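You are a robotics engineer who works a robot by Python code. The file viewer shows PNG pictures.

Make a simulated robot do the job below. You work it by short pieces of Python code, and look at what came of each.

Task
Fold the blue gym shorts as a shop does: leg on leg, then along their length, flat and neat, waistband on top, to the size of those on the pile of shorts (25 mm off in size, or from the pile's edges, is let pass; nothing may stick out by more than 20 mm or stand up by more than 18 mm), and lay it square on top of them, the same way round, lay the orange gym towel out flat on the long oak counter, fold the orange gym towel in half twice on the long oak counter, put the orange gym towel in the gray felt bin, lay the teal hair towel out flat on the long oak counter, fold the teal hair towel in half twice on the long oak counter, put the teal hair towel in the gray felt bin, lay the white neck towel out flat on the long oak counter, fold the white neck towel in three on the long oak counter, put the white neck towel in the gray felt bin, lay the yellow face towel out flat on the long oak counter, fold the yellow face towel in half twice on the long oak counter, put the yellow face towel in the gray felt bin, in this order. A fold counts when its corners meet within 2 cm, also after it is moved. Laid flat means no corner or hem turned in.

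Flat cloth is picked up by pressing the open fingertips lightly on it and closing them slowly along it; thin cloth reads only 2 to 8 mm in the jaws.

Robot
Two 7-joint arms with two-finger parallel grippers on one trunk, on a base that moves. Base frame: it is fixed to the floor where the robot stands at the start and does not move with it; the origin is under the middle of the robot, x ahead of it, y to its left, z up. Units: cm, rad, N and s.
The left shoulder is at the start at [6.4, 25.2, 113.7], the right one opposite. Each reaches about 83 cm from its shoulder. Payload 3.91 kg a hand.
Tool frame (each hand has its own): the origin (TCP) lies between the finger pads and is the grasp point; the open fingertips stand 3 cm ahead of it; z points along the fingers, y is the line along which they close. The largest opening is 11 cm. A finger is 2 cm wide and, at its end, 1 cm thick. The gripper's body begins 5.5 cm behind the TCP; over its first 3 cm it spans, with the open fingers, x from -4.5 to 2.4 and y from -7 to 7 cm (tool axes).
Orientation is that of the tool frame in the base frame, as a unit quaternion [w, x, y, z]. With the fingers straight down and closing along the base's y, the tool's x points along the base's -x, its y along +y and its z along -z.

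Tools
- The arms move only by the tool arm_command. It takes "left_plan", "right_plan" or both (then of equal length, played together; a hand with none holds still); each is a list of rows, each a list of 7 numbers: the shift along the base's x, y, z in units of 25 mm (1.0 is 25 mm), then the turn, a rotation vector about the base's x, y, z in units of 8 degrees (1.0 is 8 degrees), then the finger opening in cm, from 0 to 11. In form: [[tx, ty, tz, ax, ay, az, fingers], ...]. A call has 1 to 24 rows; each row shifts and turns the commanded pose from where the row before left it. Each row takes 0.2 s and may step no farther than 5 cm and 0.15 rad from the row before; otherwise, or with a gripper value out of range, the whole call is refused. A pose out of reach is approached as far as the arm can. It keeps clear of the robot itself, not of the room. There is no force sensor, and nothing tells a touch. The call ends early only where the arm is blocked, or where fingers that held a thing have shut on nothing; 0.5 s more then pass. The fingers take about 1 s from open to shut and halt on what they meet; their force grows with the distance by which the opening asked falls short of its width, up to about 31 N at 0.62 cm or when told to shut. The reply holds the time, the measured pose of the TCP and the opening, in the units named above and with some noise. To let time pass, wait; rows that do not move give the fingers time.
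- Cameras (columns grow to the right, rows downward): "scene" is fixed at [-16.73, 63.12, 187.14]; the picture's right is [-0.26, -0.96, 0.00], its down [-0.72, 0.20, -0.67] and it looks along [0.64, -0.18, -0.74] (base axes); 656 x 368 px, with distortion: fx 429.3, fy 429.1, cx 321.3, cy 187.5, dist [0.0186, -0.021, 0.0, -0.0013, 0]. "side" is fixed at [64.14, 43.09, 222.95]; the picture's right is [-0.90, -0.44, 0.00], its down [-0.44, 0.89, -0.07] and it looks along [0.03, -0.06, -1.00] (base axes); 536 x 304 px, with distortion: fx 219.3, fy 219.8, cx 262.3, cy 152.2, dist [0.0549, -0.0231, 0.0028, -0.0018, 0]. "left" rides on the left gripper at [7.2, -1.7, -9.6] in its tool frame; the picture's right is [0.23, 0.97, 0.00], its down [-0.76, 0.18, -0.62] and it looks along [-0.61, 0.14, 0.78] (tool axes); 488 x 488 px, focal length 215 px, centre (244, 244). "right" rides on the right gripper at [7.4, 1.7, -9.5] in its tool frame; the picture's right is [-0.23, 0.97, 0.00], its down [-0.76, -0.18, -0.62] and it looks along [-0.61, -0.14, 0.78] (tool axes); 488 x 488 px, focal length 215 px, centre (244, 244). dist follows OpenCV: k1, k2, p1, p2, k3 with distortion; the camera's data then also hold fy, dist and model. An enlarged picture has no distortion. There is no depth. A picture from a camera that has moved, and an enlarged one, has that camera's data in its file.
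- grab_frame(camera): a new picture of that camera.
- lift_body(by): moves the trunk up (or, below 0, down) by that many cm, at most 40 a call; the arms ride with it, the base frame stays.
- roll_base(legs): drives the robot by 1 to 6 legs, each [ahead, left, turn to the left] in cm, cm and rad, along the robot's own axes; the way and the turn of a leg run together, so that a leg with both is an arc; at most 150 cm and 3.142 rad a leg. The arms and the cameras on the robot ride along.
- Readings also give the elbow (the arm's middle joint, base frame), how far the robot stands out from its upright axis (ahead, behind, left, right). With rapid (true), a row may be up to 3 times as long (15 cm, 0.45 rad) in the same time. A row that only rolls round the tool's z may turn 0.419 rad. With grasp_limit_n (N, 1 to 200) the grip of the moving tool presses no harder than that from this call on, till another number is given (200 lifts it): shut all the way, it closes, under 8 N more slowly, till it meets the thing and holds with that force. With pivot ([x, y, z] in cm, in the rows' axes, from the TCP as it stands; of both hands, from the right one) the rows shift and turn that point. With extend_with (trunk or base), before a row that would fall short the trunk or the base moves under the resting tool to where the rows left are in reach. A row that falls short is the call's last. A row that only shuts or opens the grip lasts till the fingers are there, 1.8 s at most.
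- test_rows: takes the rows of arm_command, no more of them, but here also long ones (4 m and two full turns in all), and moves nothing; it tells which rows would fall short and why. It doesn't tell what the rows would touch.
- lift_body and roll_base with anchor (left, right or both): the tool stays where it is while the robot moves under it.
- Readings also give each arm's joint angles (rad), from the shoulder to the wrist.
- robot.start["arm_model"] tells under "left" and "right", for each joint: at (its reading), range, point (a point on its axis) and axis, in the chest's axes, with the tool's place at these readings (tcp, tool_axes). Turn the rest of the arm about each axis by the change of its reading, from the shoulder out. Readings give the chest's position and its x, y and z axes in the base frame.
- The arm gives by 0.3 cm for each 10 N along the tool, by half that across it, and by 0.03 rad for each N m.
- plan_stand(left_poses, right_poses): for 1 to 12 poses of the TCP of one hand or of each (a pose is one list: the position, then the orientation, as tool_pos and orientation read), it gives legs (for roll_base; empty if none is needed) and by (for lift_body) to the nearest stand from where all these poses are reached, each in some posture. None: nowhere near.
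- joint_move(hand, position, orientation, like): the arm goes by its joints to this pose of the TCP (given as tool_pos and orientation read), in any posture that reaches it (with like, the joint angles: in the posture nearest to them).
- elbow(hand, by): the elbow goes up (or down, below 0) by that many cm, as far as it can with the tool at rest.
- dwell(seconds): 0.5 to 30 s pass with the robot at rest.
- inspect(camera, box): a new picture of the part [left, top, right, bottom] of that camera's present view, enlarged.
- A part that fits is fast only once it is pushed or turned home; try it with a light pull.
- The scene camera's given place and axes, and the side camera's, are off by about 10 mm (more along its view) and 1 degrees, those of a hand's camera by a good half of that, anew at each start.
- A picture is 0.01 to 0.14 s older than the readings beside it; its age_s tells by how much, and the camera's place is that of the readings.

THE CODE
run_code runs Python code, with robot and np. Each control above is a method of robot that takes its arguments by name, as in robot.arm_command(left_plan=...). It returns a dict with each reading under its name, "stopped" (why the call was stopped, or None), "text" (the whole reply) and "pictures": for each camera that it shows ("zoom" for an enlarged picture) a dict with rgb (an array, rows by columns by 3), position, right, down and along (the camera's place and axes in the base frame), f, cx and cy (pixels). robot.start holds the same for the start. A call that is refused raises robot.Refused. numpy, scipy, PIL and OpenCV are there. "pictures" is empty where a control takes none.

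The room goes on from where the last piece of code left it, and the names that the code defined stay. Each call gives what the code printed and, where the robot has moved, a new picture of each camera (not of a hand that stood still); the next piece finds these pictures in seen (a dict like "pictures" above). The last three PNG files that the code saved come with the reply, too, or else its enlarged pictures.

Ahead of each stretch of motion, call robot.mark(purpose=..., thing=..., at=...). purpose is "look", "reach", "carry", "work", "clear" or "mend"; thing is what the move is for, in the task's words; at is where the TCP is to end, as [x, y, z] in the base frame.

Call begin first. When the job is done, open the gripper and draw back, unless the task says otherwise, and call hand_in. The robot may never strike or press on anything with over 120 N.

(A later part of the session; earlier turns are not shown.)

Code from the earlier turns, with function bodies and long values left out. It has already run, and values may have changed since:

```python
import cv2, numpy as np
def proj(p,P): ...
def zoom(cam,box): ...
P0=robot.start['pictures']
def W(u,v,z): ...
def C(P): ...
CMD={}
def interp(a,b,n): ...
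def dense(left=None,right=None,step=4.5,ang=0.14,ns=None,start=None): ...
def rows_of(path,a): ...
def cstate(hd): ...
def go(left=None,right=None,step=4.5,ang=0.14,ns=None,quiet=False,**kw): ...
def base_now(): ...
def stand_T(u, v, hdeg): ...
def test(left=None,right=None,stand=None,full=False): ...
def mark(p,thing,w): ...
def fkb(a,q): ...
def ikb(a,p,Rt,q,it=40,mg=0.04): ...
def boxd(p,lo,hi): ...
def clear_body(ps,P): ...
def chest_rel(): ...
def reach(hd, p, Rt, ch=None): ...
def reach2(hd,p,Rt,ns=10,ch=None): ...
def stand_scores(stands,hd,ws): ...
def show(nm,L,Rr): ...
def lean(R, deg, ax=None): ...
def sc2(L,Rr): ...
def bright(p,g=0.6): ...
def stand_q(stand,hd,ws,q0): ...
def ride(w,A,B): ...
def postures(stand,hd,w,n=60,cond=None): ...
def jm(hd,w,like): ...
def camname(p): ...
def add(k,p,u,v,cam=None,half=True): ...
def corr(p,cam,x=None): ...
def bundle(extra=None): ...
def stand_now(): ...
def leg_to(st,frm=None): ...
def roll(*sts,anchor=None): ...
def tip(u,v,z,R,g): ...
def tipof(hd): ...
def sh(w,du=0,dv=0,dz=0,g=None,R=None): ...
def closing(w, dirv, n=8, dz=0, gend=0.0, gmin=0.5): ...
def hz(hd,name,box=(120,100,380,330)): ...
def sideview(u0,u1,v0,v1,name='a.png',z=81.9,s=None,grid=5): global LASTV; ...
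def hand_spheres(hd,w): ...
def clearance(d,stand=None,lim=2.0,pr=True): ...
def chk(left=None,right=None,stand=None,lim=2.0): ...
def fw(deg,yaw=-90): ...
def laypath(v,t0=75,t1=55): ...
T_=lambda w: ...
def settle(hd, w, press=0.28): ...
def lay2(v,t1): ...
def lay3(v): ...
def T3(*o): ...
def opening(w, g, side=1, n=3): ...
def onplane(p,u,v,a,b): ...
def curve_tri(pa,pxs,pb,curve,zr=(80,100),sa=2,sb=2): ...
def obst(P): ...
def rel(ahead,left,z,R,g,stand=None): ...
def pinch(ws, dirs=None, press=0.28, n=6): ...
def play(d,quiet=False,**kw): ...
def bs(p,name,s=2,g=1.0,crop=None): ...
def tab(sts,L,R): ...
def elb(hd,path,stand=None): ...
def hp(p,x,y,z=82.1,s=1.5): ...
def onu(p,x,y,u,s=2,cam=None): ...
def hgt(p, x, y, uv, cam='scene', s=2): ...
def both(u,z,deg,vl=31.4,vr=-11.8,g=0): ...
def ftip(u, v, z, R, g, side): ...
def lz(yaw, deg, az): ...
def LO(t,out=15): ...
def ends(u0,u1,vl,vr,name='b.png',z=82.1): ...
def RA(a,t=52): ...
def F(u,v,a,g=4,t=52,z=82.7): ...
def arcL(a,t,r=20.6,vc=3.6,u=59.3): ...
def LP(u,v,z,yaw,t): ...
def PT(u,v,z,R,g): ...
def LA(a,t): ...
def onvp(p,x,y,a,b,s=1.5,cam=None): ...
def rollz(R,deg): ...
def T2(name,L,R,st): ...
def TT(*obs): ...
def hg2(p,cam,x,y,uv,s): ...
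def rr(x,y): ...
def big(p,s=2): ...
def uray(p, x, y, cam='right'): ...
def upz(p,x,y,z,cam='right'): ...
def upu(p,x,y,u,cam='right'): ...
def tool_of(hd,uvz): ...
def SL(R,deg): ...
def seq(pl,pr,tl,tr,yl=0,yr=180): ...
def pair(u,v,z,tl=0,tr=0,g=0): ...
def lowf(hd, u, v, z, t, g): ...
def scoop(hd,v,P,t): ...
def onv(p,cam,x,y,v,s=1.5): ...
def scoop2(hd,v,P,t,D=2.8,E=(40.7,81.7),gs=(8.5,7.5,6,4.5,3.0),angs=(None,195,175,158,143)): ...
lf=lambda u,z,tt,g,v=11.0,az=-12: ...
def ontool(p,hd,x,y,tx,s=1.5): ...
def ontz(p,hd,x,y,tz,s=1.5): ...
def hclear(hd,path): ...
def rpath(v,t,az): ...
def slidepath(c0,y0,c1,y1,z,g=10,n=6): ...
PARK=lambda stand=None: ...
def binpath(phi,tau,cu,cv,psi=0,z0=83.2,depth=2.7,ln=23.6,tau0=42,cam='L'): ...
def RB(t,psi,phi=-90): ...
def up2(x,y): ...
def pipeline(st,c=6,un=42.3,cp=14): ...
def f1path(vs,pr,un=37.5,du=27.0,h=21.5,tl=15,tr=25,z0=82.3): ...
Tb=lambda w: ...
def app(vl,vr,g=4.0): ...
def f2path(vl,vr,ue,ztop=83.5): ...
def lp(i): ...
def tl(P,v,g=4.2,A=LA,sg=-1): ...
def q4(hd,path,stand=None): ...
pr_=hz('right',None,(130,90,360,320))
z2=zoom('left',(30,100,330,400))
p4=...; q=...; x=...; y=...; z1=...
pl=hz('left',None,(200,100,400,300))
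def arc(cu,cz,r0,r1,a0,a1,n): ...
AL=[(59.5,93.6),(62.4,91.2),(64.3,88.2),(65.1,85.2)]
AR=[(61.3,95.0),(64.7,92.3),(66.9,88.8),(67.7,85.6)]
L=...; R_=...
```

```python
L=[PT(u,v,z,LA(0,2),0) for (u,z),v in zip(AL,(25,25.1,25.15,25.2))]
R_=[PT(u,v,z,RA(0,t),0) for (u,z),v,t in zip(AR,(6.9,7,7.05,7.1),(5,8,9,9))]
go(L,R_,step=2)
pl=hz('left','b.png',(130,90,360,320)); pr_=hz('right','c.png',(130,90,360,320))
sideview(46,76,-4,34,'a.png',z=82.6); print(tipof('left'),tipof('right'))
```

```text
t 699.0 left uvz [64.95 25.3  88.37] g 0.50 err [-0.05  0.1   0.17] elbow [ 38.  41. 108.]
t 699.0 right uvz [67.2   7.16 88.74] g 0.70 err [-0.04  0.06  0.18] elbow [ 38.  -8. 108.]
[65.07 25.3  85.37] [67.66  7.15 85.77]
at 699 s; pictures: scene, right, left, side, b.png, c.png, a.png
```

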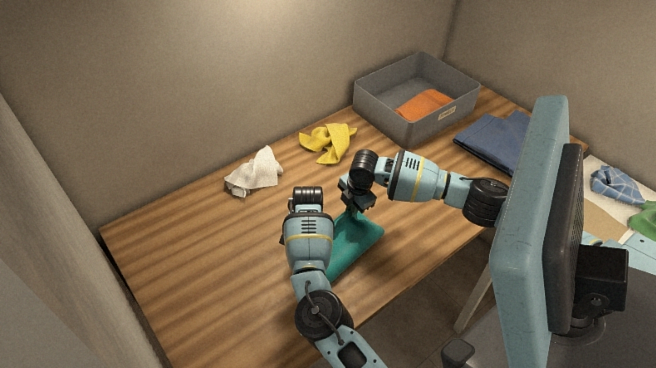

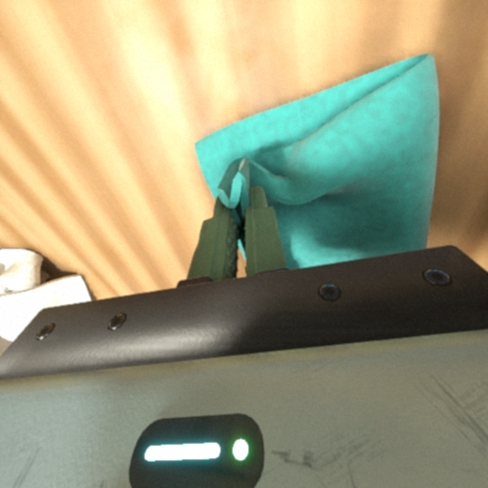

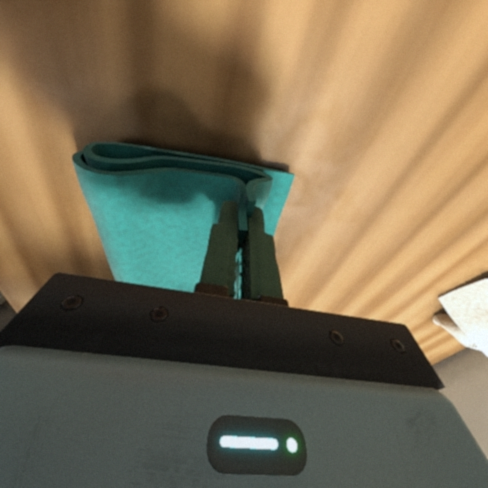

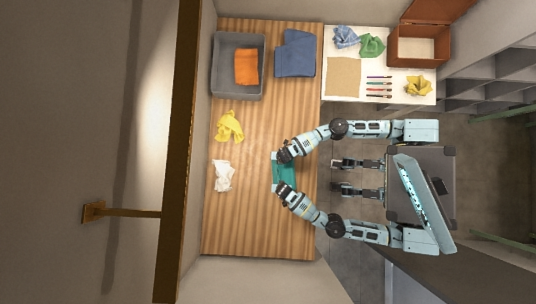

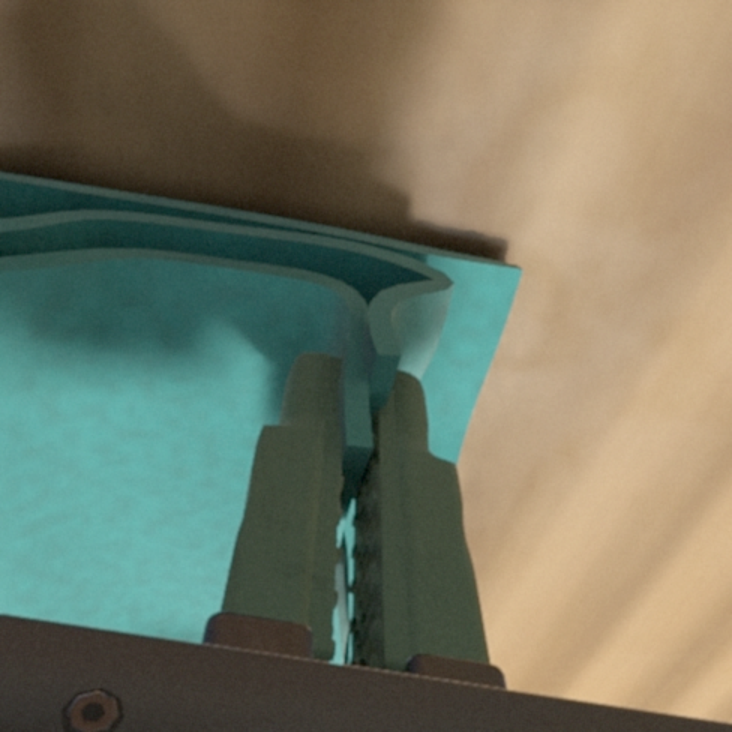

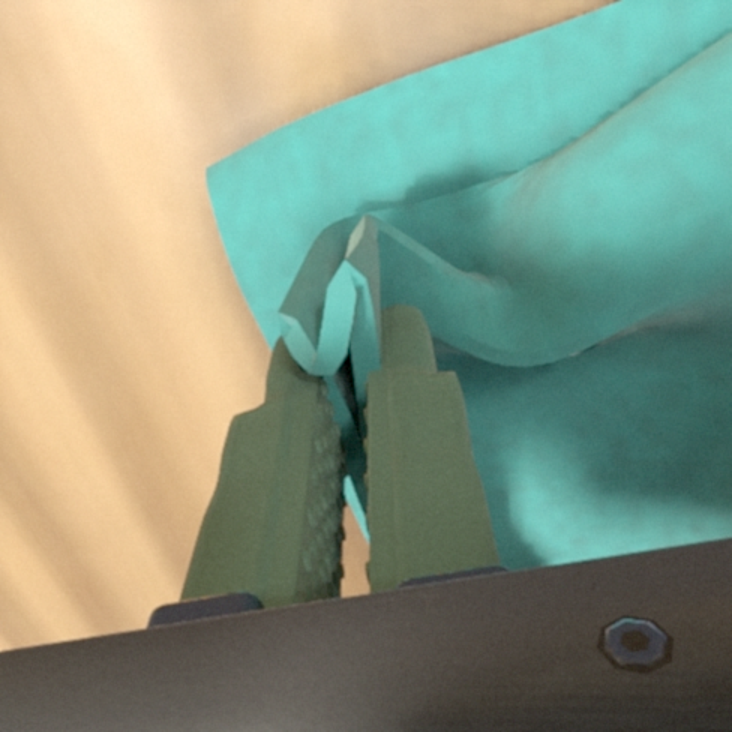

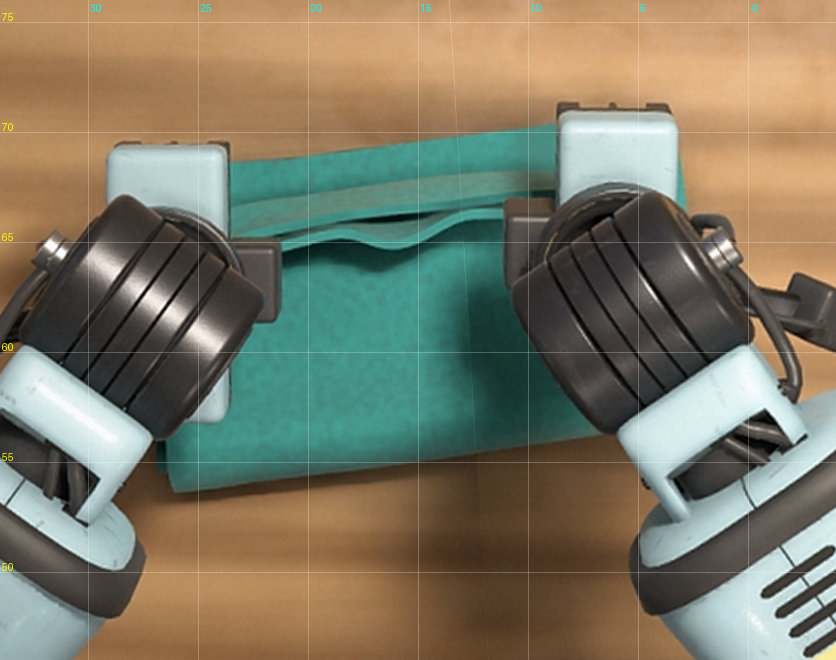

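```python
PL=[(63.8,88.3,25.15),(60.5,91.6,25.05),(56.5,92.4,24.95),(54.5,91.2,24.9),(59.3,87.5,25.05),(62.6,85.1,25.15)]
PR=[(66.3,88.9,7.1,8),(63.3,92.4,7.1,6),(59.5,94.2,7.2,5),(57.8,94.2,7.4,5),(62.8,90.8,7.6,7),(65.8,87,7.35,8)]
L=[PT(u,v,z,LA(0,2),0) for u,z,v in PL]; R_=[PT(u,v,z,RA(0,t),0) for u,z,v,t in PR]
if chk(L,R_):
    go(L,R_,step=1.8)
    pl=hz('left','b.png',(60,90,360,390)); pr_=hz('right','c.png',(130,50,430,350))
    sideview(46,76,-4,34,'a.png',z=82.8,grid=2); print(tipof('left'),tipof('right'))
```

```text
t 703.1 left uvz [62.44 25.27 88.23] g 0.50 err [-0.05  0.12  0.13] elbow [ 37.  44. 106.]
t 703.1 right uvz [65.39  7.41 90.11] g 0.70 err [0.01 0.06 0.14] elbow [ 37. -10. 108.]
[62.54 25.27 85.23] [65.79  7.4  87.13]
at 703 s; pictures: scene, right, left, side, b.png, c.png, a.png
```

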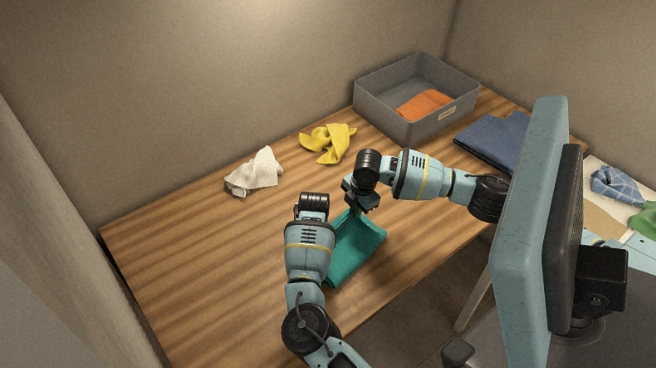

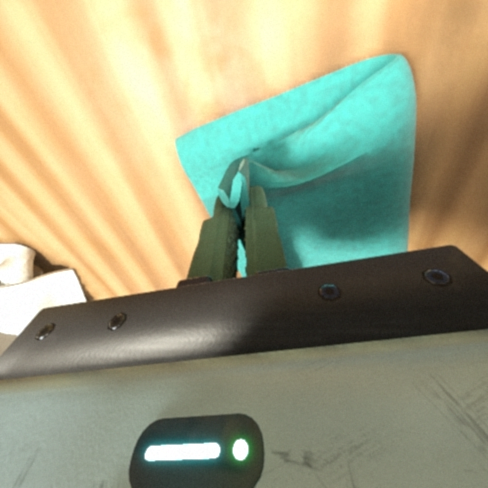

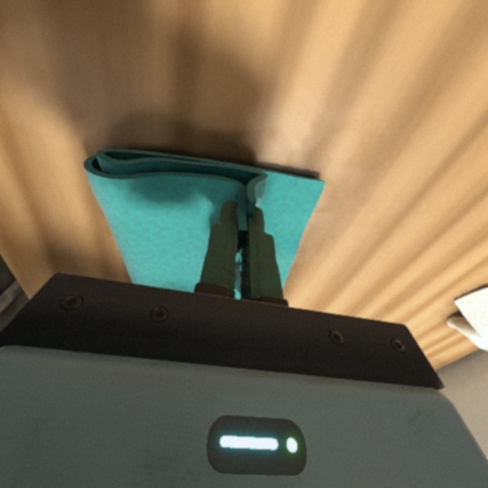

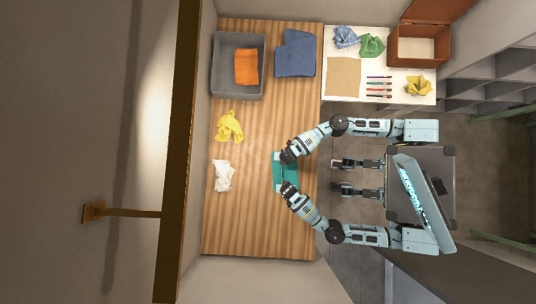

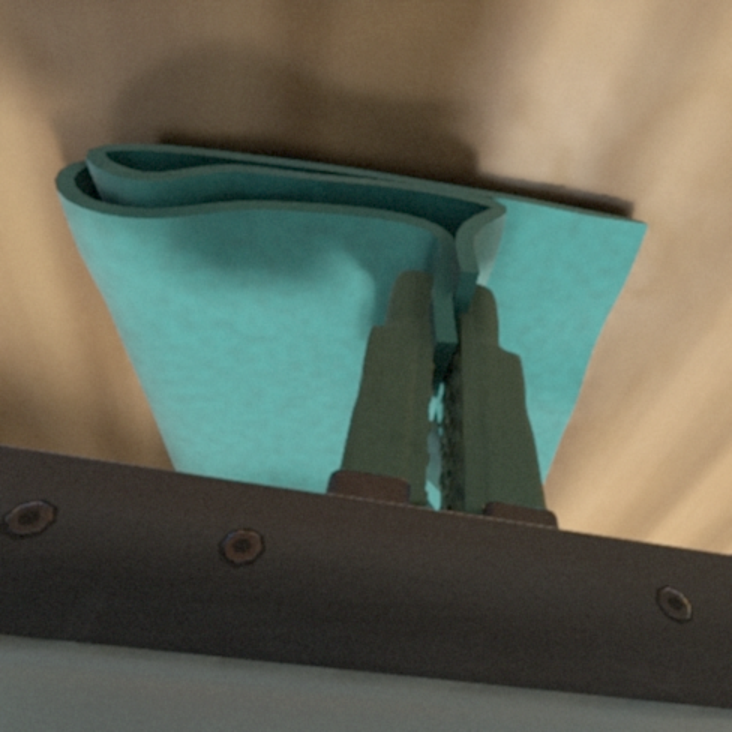

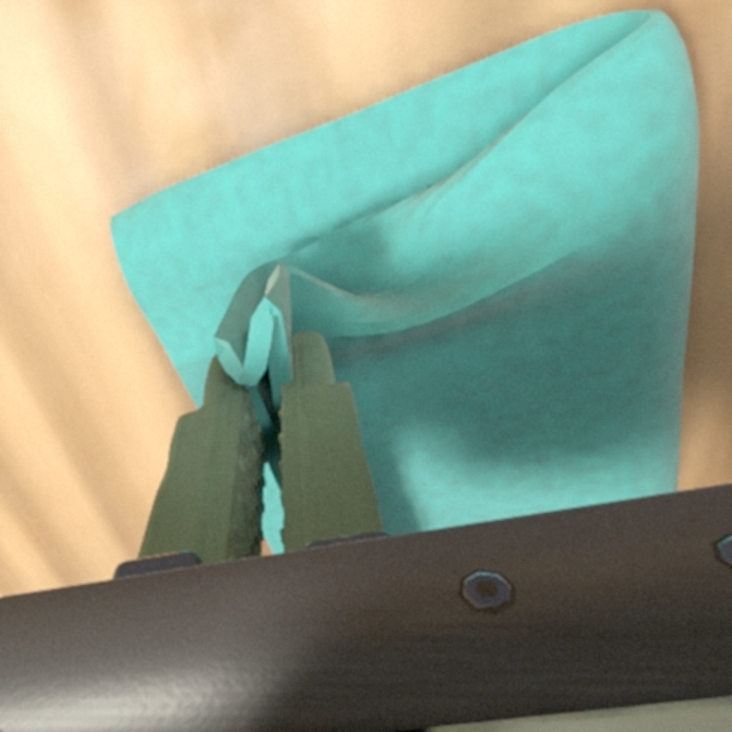

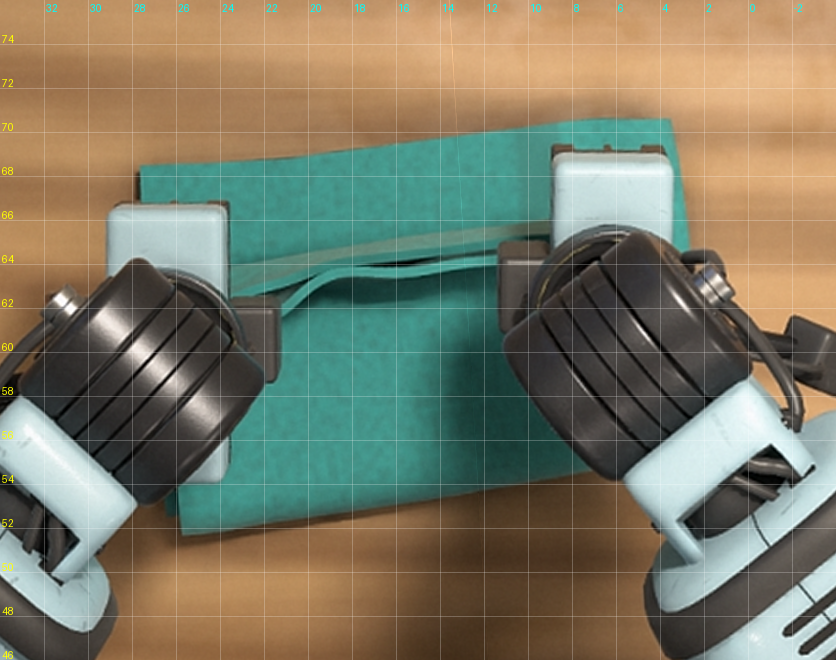

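```python
L=[PT(63.8,25.2,84.6,LA(0,2),0),PT(64.75,25.25,84.15,LA(0,1),0)]; R_=[PT(67.0,7.25,86.2,RA(0,9),0),PT(67.7,7.15,84.7,RA(0,9),0)]
if chk(L,R_):
    go(L,R_,step=0.8)
    pl=hz('left','b.png',(40,90,340,390)); pr_=hz('right','c.png',(150,30,450,330))
    sideview(46,76,-4,34,'a.png',z=82.8,grid=2); print(tipof('left'),tipof('right'))
```

```text
t 704.8 left uvz [64.57 25.34 87.42] g 0.50 err [-0.12  0.09  0.27] elbow [ 38.  41. 107.]
t 704.8 right uvz [67.18  7.24 87.95] g 0.70 err [-0.05  0.09  0.29] elbow [ 38.  -8. 107.]
[64.64 25.34 84.42] [67.64  7.24 84.98]
at 705 s; pictures: scene, right, left, side, b.png, c.png, a.png
```

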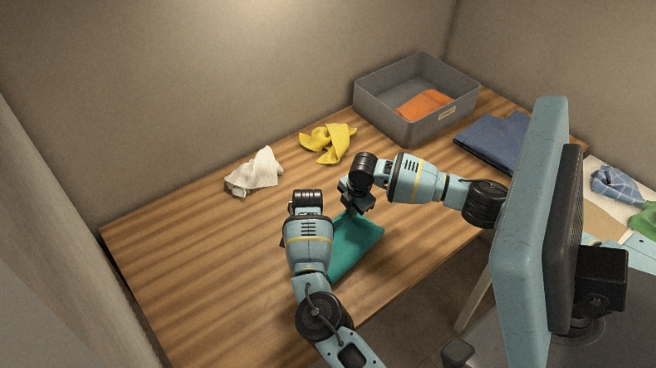

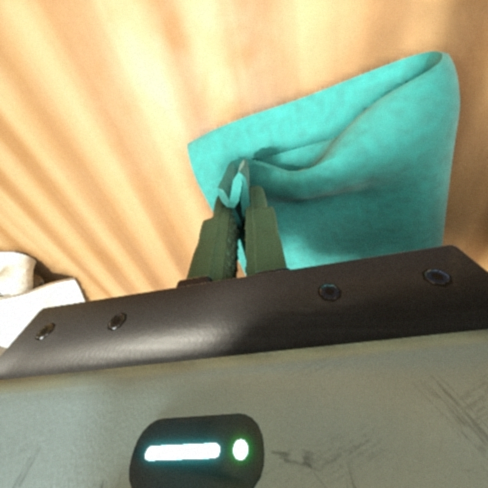

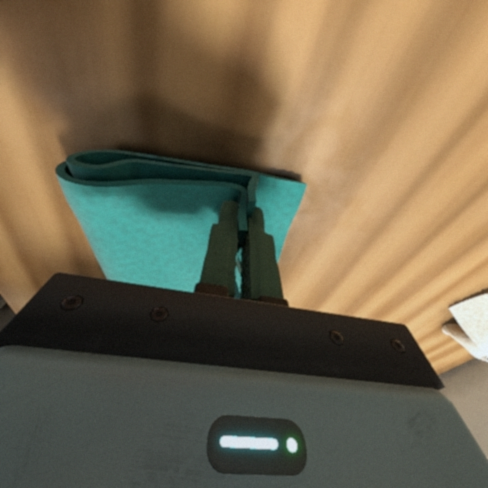

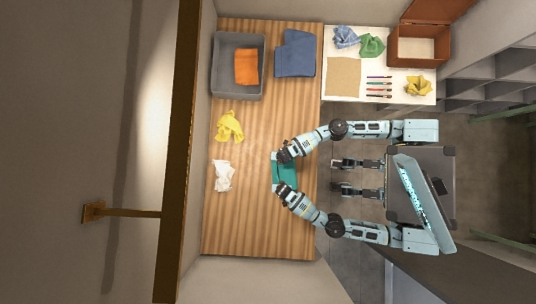

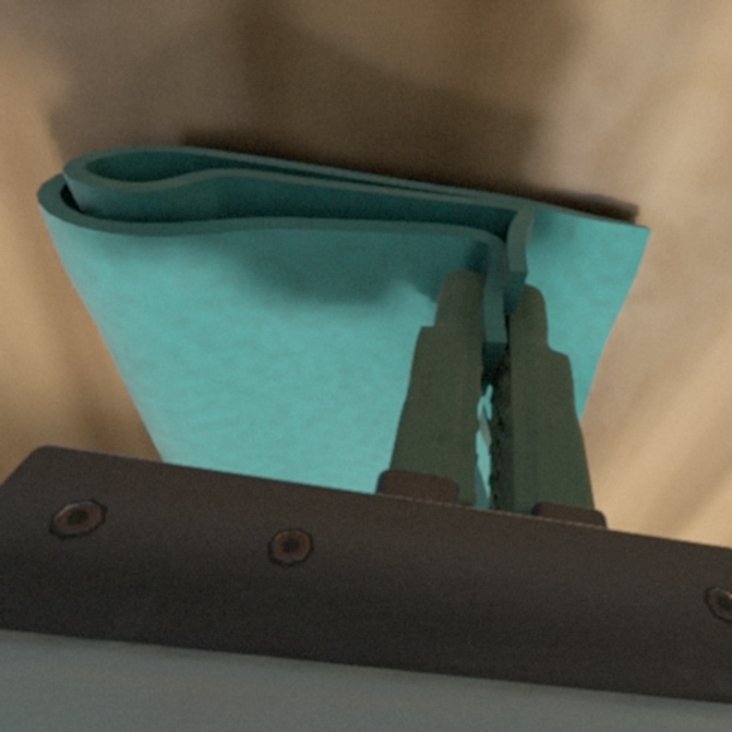

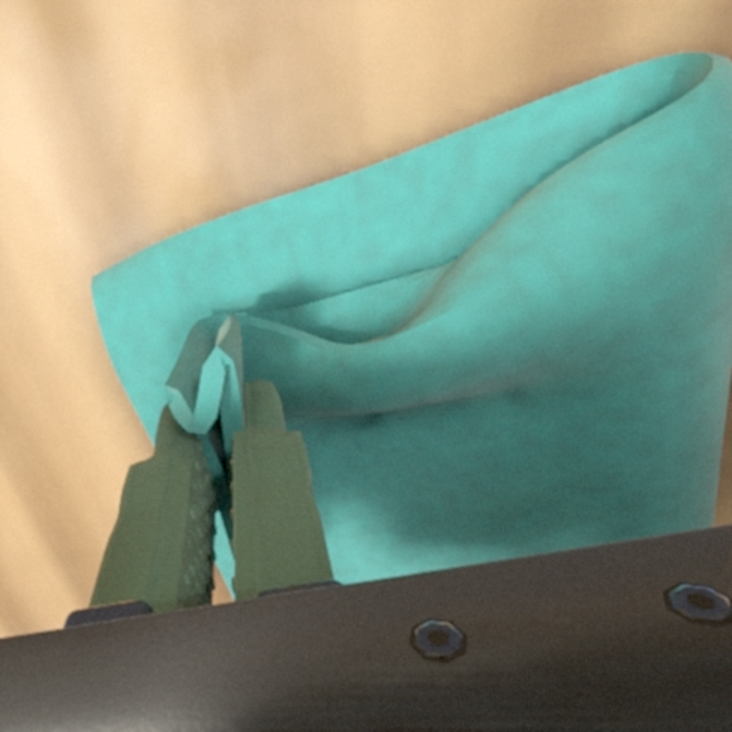

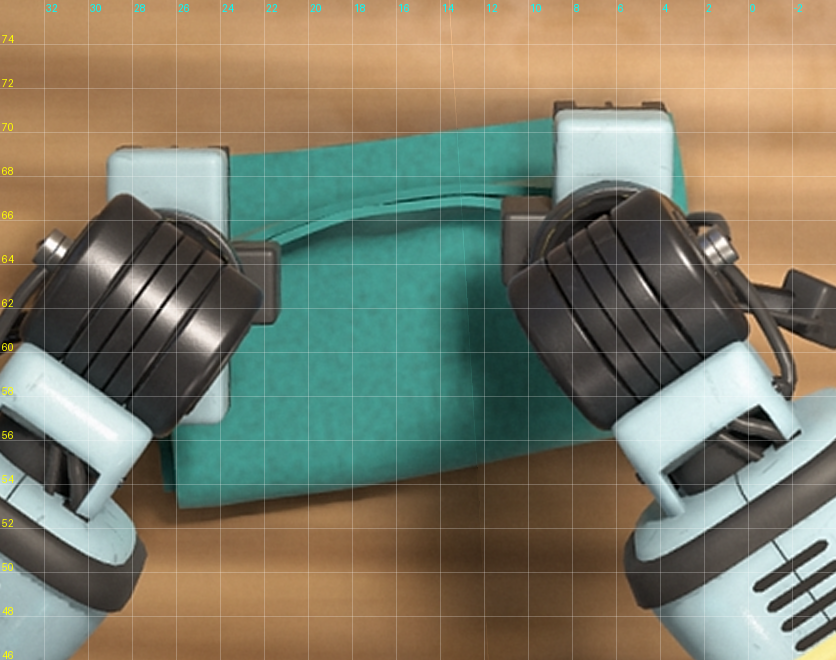

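```python
print('farA',hp(corr(pl,'left'),649,229,82.45))
Lo=opening(CMD['left'],4.2,-1); Ro=opening(CMD['right'],4.2,1)
if chk(Lo,Ro):
    mark('clear','teal hair towel',Lo[-1]); go(Lo,Ro,ns=[1,1,1])
    pl=hz('left','b.png',(130,90,360,320)); pr_=hz('right','c.png',(130,90,360,320))
```

```text
farA [68.83069096 27.63292884]
t 705.9 left uvz [66.35 25.43 87.4 ] g 4.22 err [-0.1   0.18  0.22] elbow [ 37.  36. 109.]
t 705.9 right uvz [68.88  7.22 88.13] g 4.25 err [-0.08  0.07  0.19] elbow [ 38.  -5. 108.]
at 706 s; pictures: scene, right, left, side, b.png, c.png
```

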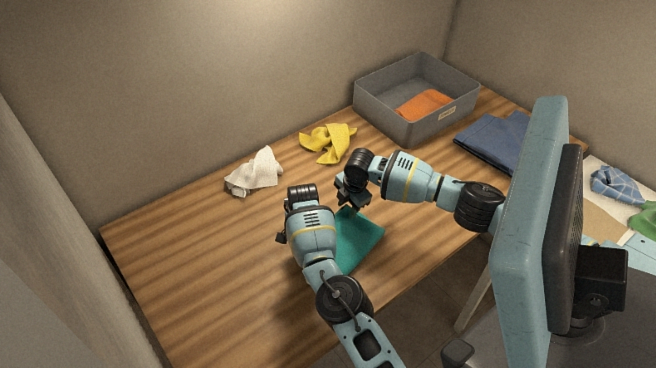

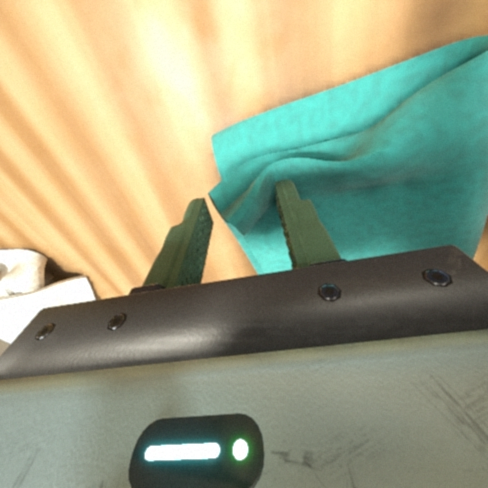

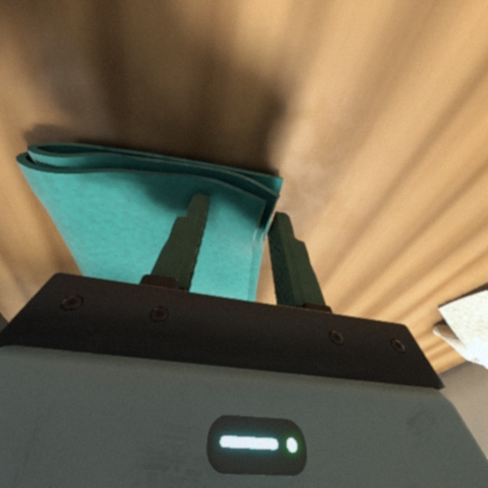

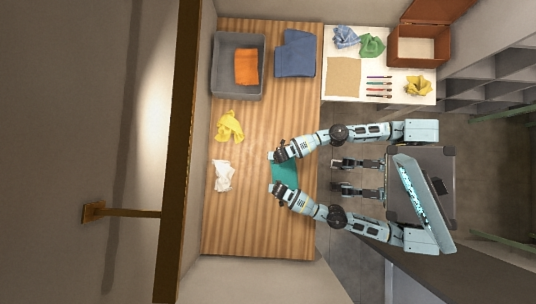

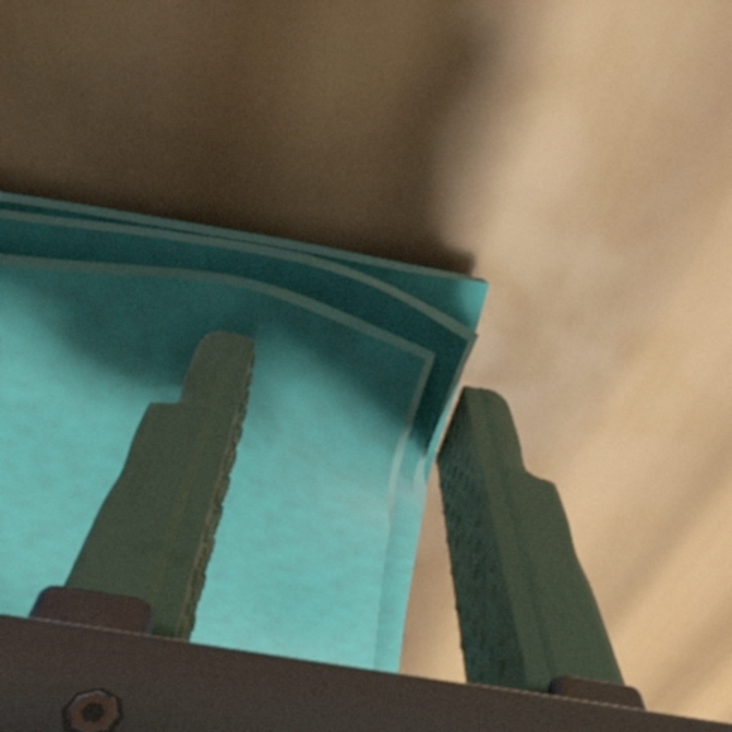

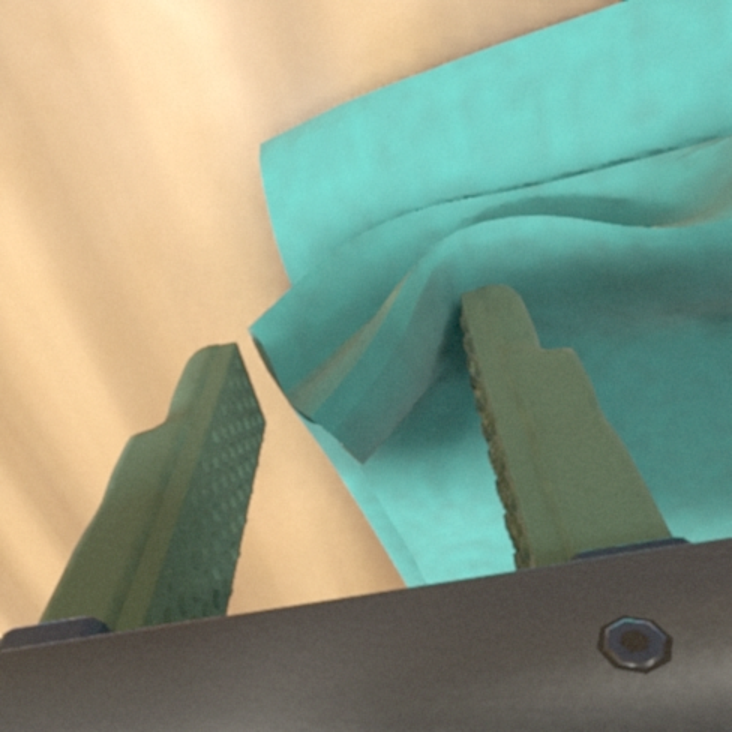

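```python
L=[sh(CMD['left'],dz=2.5,du=-.3),PT(62,30,92,LA(0,8),4.2),PARK()]
R_=[sh(CMD['right'],dz=3,du=-.3),PT(64,3,92,lz(70,8,0),6),PT(57,-2,95,lz(30,8,0),9)]
if chk(L,R_):
    go(L[:2],R_[:2],step=[1.5,3]); pl=hz('left','b.png',(150,150,400,400))
    go(L[2:],R_[2:],step=3.5)
    sideview(46,76,-4,34,'a.png',z=83,grid=2)
    q=proj(P0['scene'],W(62,16,83)); x,y=q
    p4=zoom('scene',(int(x-55),int(y-40),int(x+55),int(y+40))); bs(p4,'c.png',1.5,1.4)
```

```text
CLOSE {('left', 'lwall'): (-1.1, 'elbow', 11)}
at 706 s; pictures: scene, side
```

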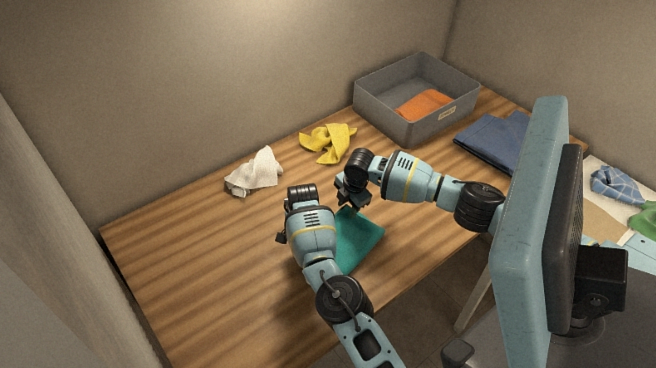

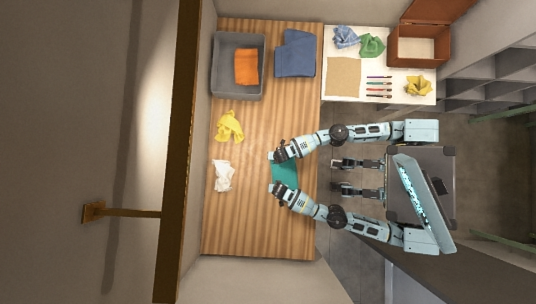

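```python
for pk in (rel(63,17,98,LA(0,22),4),rel(65,18,97,LA(0,22),4),rel(62,14,98,LA(0,22),4)):
    L=[sh(CMD['left'],dz=2.5,du=-.3),PT(64,30,92,LA(0,8),4.2),pk]
    print(chk(L,R_),elb('left',L))
```

```text
True [[38.0, 38.0, 110.0], [37.0, 50.0, 111.0], [34.0, 58.0, 113.0]]
True [[38.0, 38.0, 110.0], [37.0, 50.0, 111.0], [35.0, 58.0, 112.0]]
True [[38.0, 38.0, 110.0], [37.0, 50.0, 111.0], [35.0, 57.0, 113.0]]
at 706 s; pictures: scene, side
```

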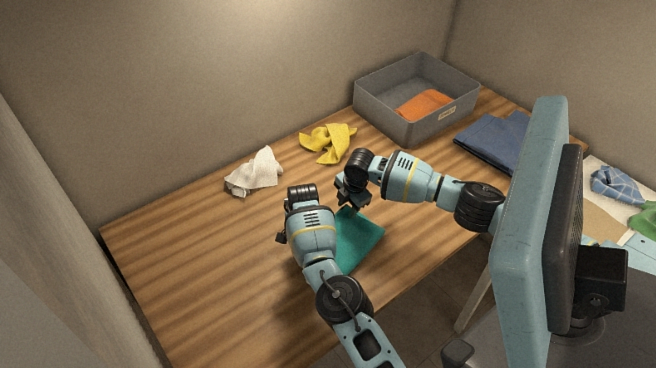

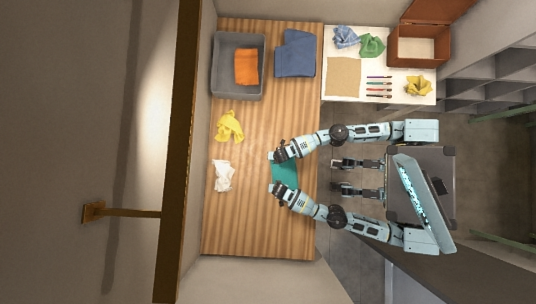

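```python
L=[sh(CMD['left'],dz=2.2,du=-.3),PT(64,31,90,LA(0,12),4.2),PT(63.5,36,93,LA(0,20),4)]
R_=[sh(CMD['right'],dz=3,du=-.3),PT(64,4,91,lz(65,8,0),6),PT(59,2,93,lz(25,6,0),9.5)]
if chk(L,R_):
    go(L,R_,step=[1.5,3,3])
    pf=corr(zoom('left',(0,0,488,488)),'left'); x,y=proj(pf,W(67.5,27,83)); print(x,y,C(pf['position']))
    pl=zoom('left',(int(x-35),int(y-35),int(x+35),int(y+35))); bs(pl,'b.png',1.6,1.2)
    sideview(46,76,-4,34,'a.png',z=83,grid=2)
    q=proj(P0['scene'],W(62,16,83)); x,y=q
    p4=zoom('scene',(int(x-55),int(y-40),int(x+55),int(y+40))); bs(p4,'c.png',1.5,1.4)
```

```text
t 708.9 left uvz [62.4  36.11 96.04] g 3.94 err [-0.07  0.11  0.22] elbow [ 34.  58. 109.]
t 708.9 right uvz [58.67  1.97 96.16] g 9.55 err [-0.02 -0.03  0.18] elbow [ 36. -19. 108.]
230.92498196513807 229.08638966227352 [ 57.55773274  43.54347294 104.6746064 ]
at 709 s; pictures: scene, right, left, side, b.png, a.png, c.png
```

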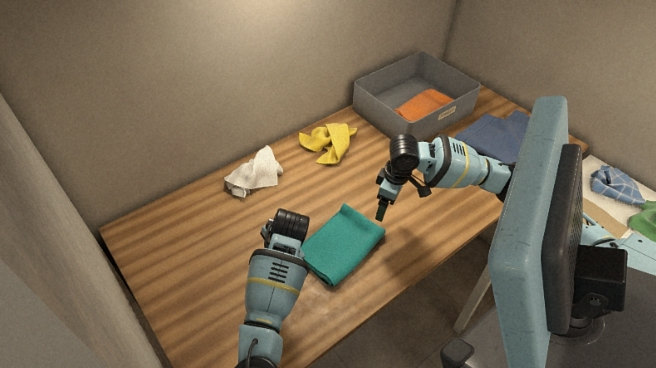

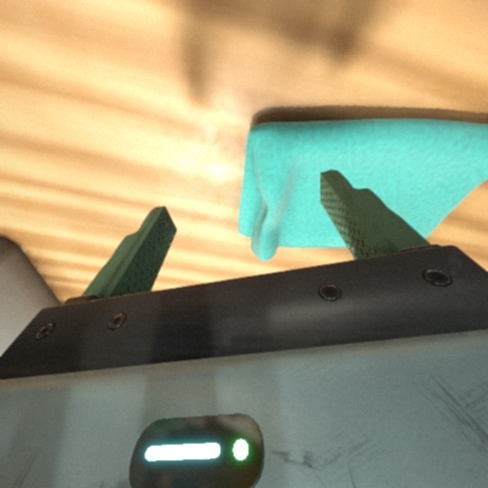

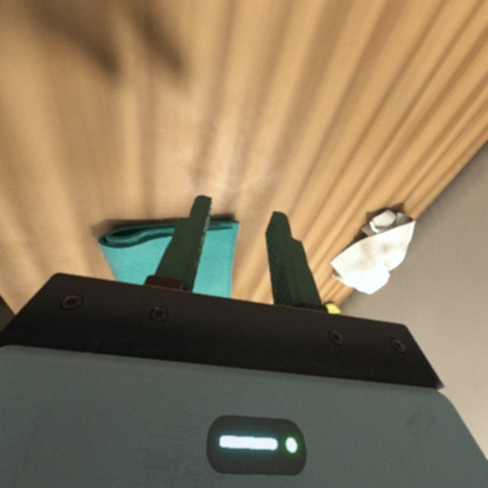

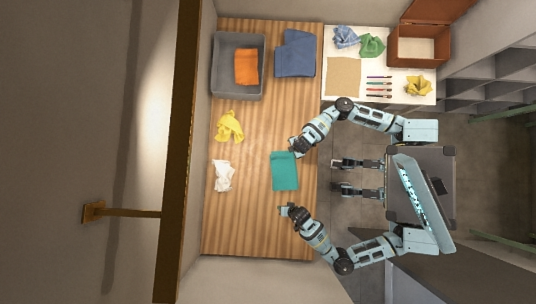

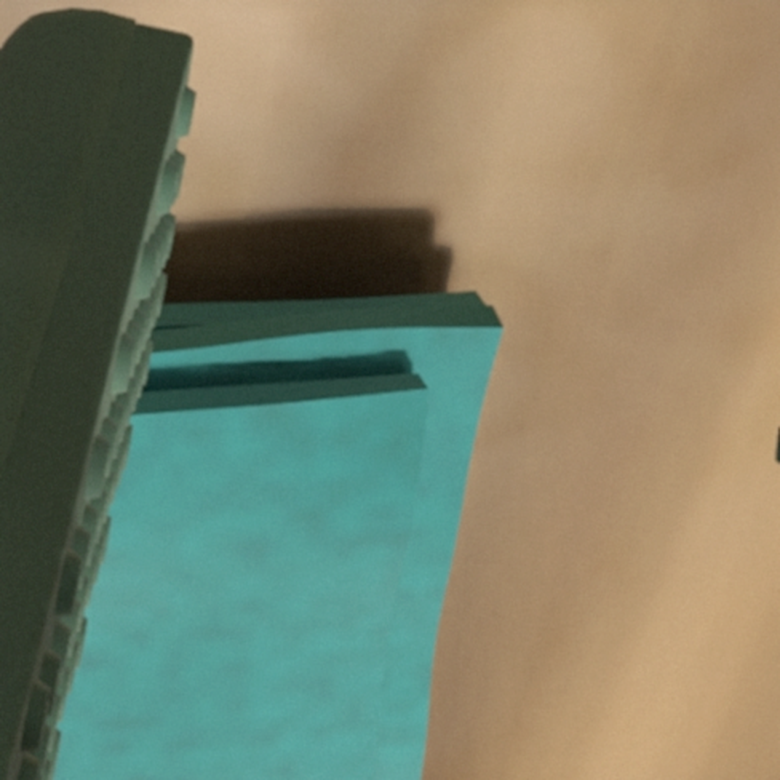

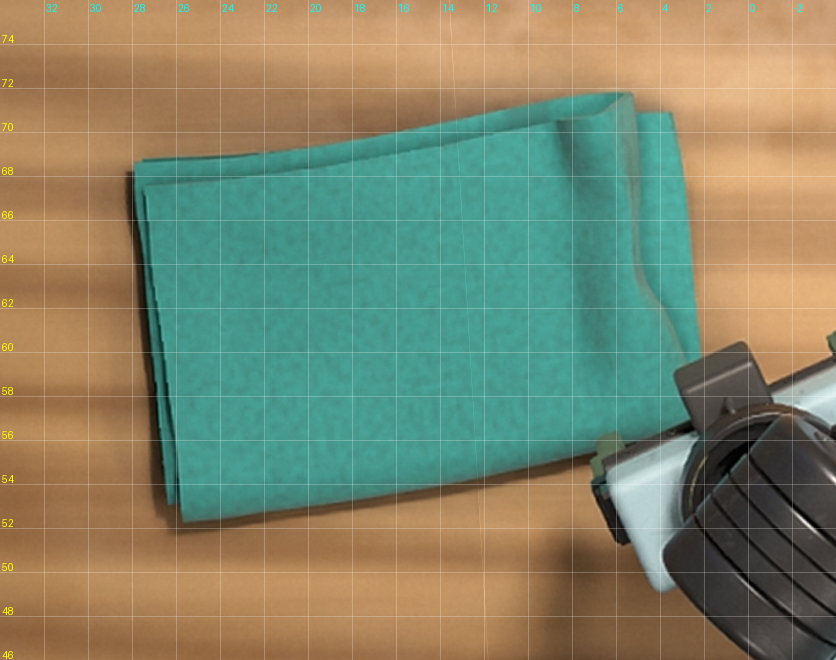

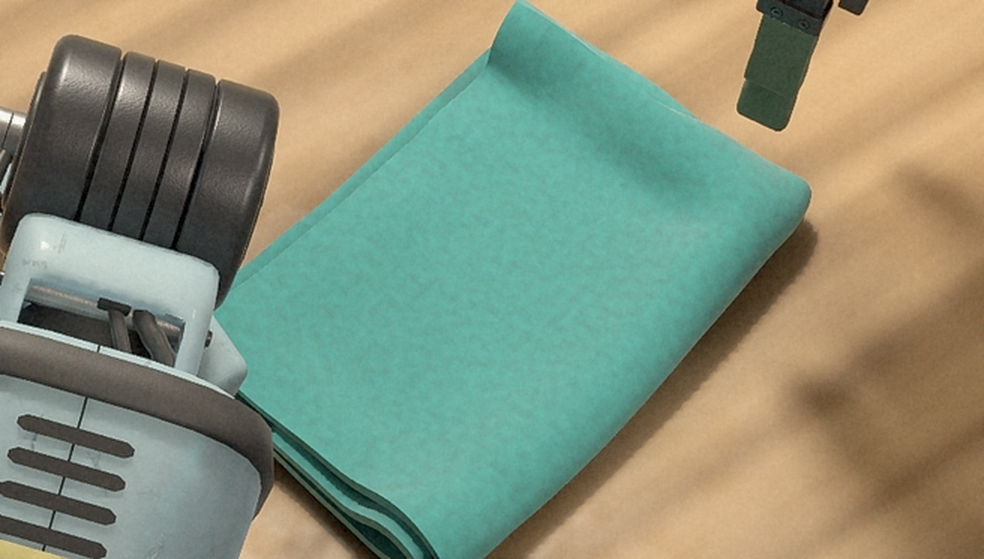

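```python
z1=zoom('right',(205,110,365,270)); bs(z1,'b.png',1.8,0.75)
q=proj(P0['scene'],W(67,6,84)); x,y=q
p4=zoom('scene',(int(x-28),int(y-18),int(x+36),int(y+26))); bs(p4,'c.png',1.5,1.2)
sideview(54,76,-2,16,'a.png',z=84,s=40,grid=2); print(C(corr(z1,'right')['position']))
```

```text
[ 51.04680285   0.65067317 104.46254116]
at 709 s; pictures: b.png, c.png, a.png
```

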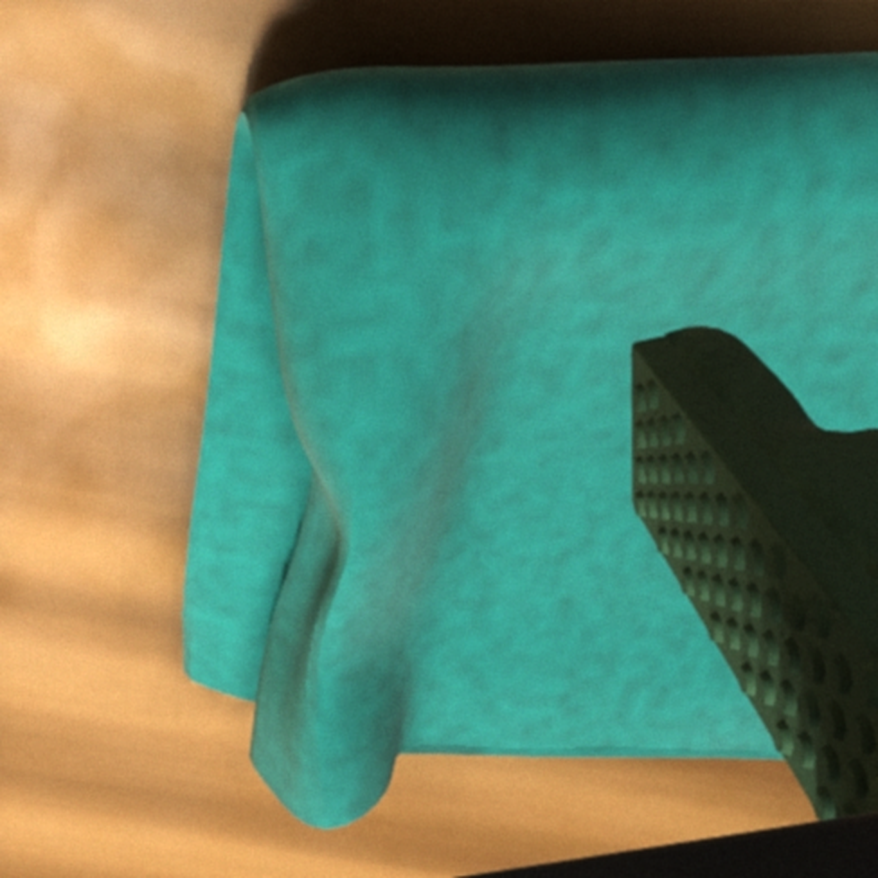

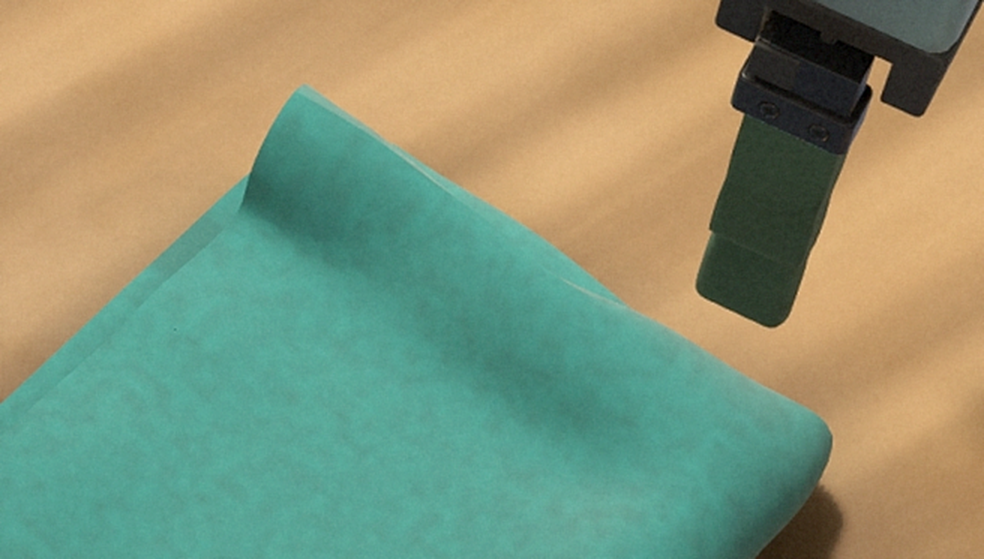

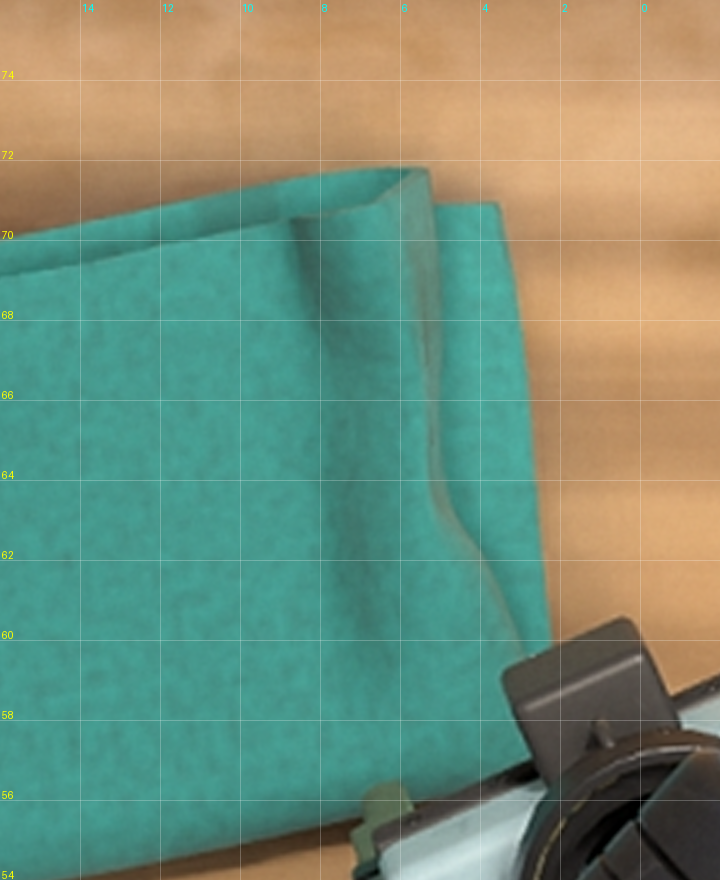

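```python
def carry_plan(vg):
    sl=slidepath((62.35,13.3),7.4,(47.3,vg),90,83.03,n=4)
    sw=[PT(46,vg,87,RA(0,5),9),PT(38,vg-2,88.5,RA(4,25),6),PT(32.5,vg-1,84,RA(2,52),5),PT(31,vg,78.5,RA(8,90),5),PT(33,vg,74,RA(12,130),5),PT(38.85,vg,79.8,RA(8,148),4.8)]
    up=[PT(37,vg,83,RA(8,108),0),PT(38.5,vg,88,RA(4,65),0),PT(42.5,vg,95,RA(4,35),0),PT(48,vg,101.5,RA(0,14),0),PT(52,vg,107,RA(0,3),0)]
    return sl,sw,up
for st in (None,(-5,16,0)):
  for vg in (10,14,17):
    sl,sw,up=carry_plan(vg)
    print(st,vg,test(None,[sh(sl[0],dz=3)]+sl+sw+up,stand=st)[:170])
```

```text
None 10 right hand would fall short: row 9, 10, 15, 16, 17 (row 9: joint 4 at its end (1 is at the shoulder); short by 5.1 cm and 0.297 rad; another posture of the arm reaches th
None 14 right hand would fall short: row 10, 11, 12, 13, 14 (row 10: the arm would meet the robot's body; short by 6.0 cm and 0.524 rad; another posture of the arm reaches the la
None 17 right hand would fall short: row 10, 11, 12, 13, 14 (row 10: the arm would meet the robot's body; short by 6.0 cm and 0.524 rad; another posture of the arm reaches the la
(-5, 16, 0) 10 right hand would fall short: row 1, 2, 3 (row 1: the arm is stretched; short by 1.2 cm and 0.017 rad; another posture of the arm reaches the last pose; with extend_with t
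(-5, 16, 0) 14 right hand would fall short: row 1, 2, 3, 10, 11, 12, 13, 14 (row 1: the arm is stretched; short by 1.2 cm and 0.017 rad; another posture of the arm reaches the last pose
(-5, 16, 0) 17 right hand would fall short: row 1, 2, 3, 10, 11, 12, 13, 14 (row 1: the arm is stretched; short by 1.2 cm and 0.017 rad; another posture of the arm reaches the last pose
at 709 s; pictures: scene, side
```

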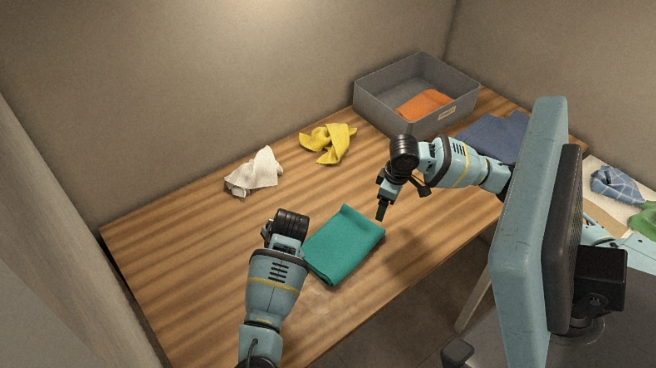

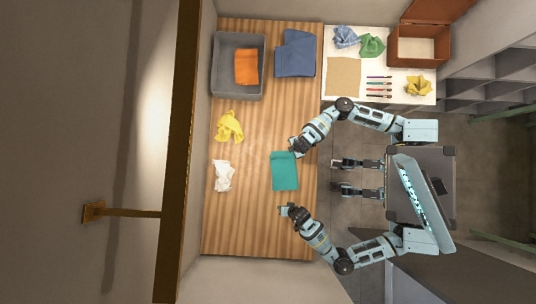

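```python
def carry_plan(vg):
    sl=slidepath((62.35,13.3),7.4,(47.3,vg),90,83.03,n=3)
    vs=vg-11.5
    sw=[PT(46,vg,87,RA(0,5),9),PT(42.3,vs+1,87.5,RA(-8,25),6),PT(38.8,vs,83.3,RA(-9,38),5),PT(37.8,vs,80.8,RA(-6,56),5),PT(36.5,vs,77,RA(0,95),5),PT(34.3,vs+4,73.8,RA(6,130),5),PT(34.6,vg,74.2,RA(8,140),4.8),PT(38.85,vg,79.8,RA(8,148),4.8)]
    up=[PT(37.5,vg,83,RA(6,108),0),PT(39.5,vg,87.5,RA(0,62),0),PT(43.5,vg,95,RA(0,32),0),PT(48,vg,101.5,RA(0,14),0),PT(52,vg,107,RA(0,3),0)]
    return sl,sw,up
for vg in (12,13.5,15,17):
    sl,sw,up=carry_plan(vg); P=[sh(sl[0],dz=3)]+sl+sw+up
    print(vg,test(None,P)[:170]); clearance(dense(None,P,step=2.5))
```

```text
12 right hand would fall short: row 16, 17, 18 (row 16: the arm would meet the robot's body; short by 3.6 cm and 0.192 rad; another posture of the arm reaches the last pose;
13.5 right hand would fall short: row 16, 17, 18 (row 16: the arm would meet the robot's body; short by 3.7 cm and 0.192 rad; another posture of the arm reaches the last pose;
15 right hand would fall short: row 16, 17, 18 (row 16: the arm would meet the robot's body; short by 3.8 cm and 0.209 rad; another posture of the arm reaches the last pose;
17 right hand would fall short: row 16, 17, 18 (row 16: the arm would meet the robot's body; short by 5.0 cm and 0.279 rad; another posture of the arm reaches the last pose;
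at 709 s; pictures: scene, side
```

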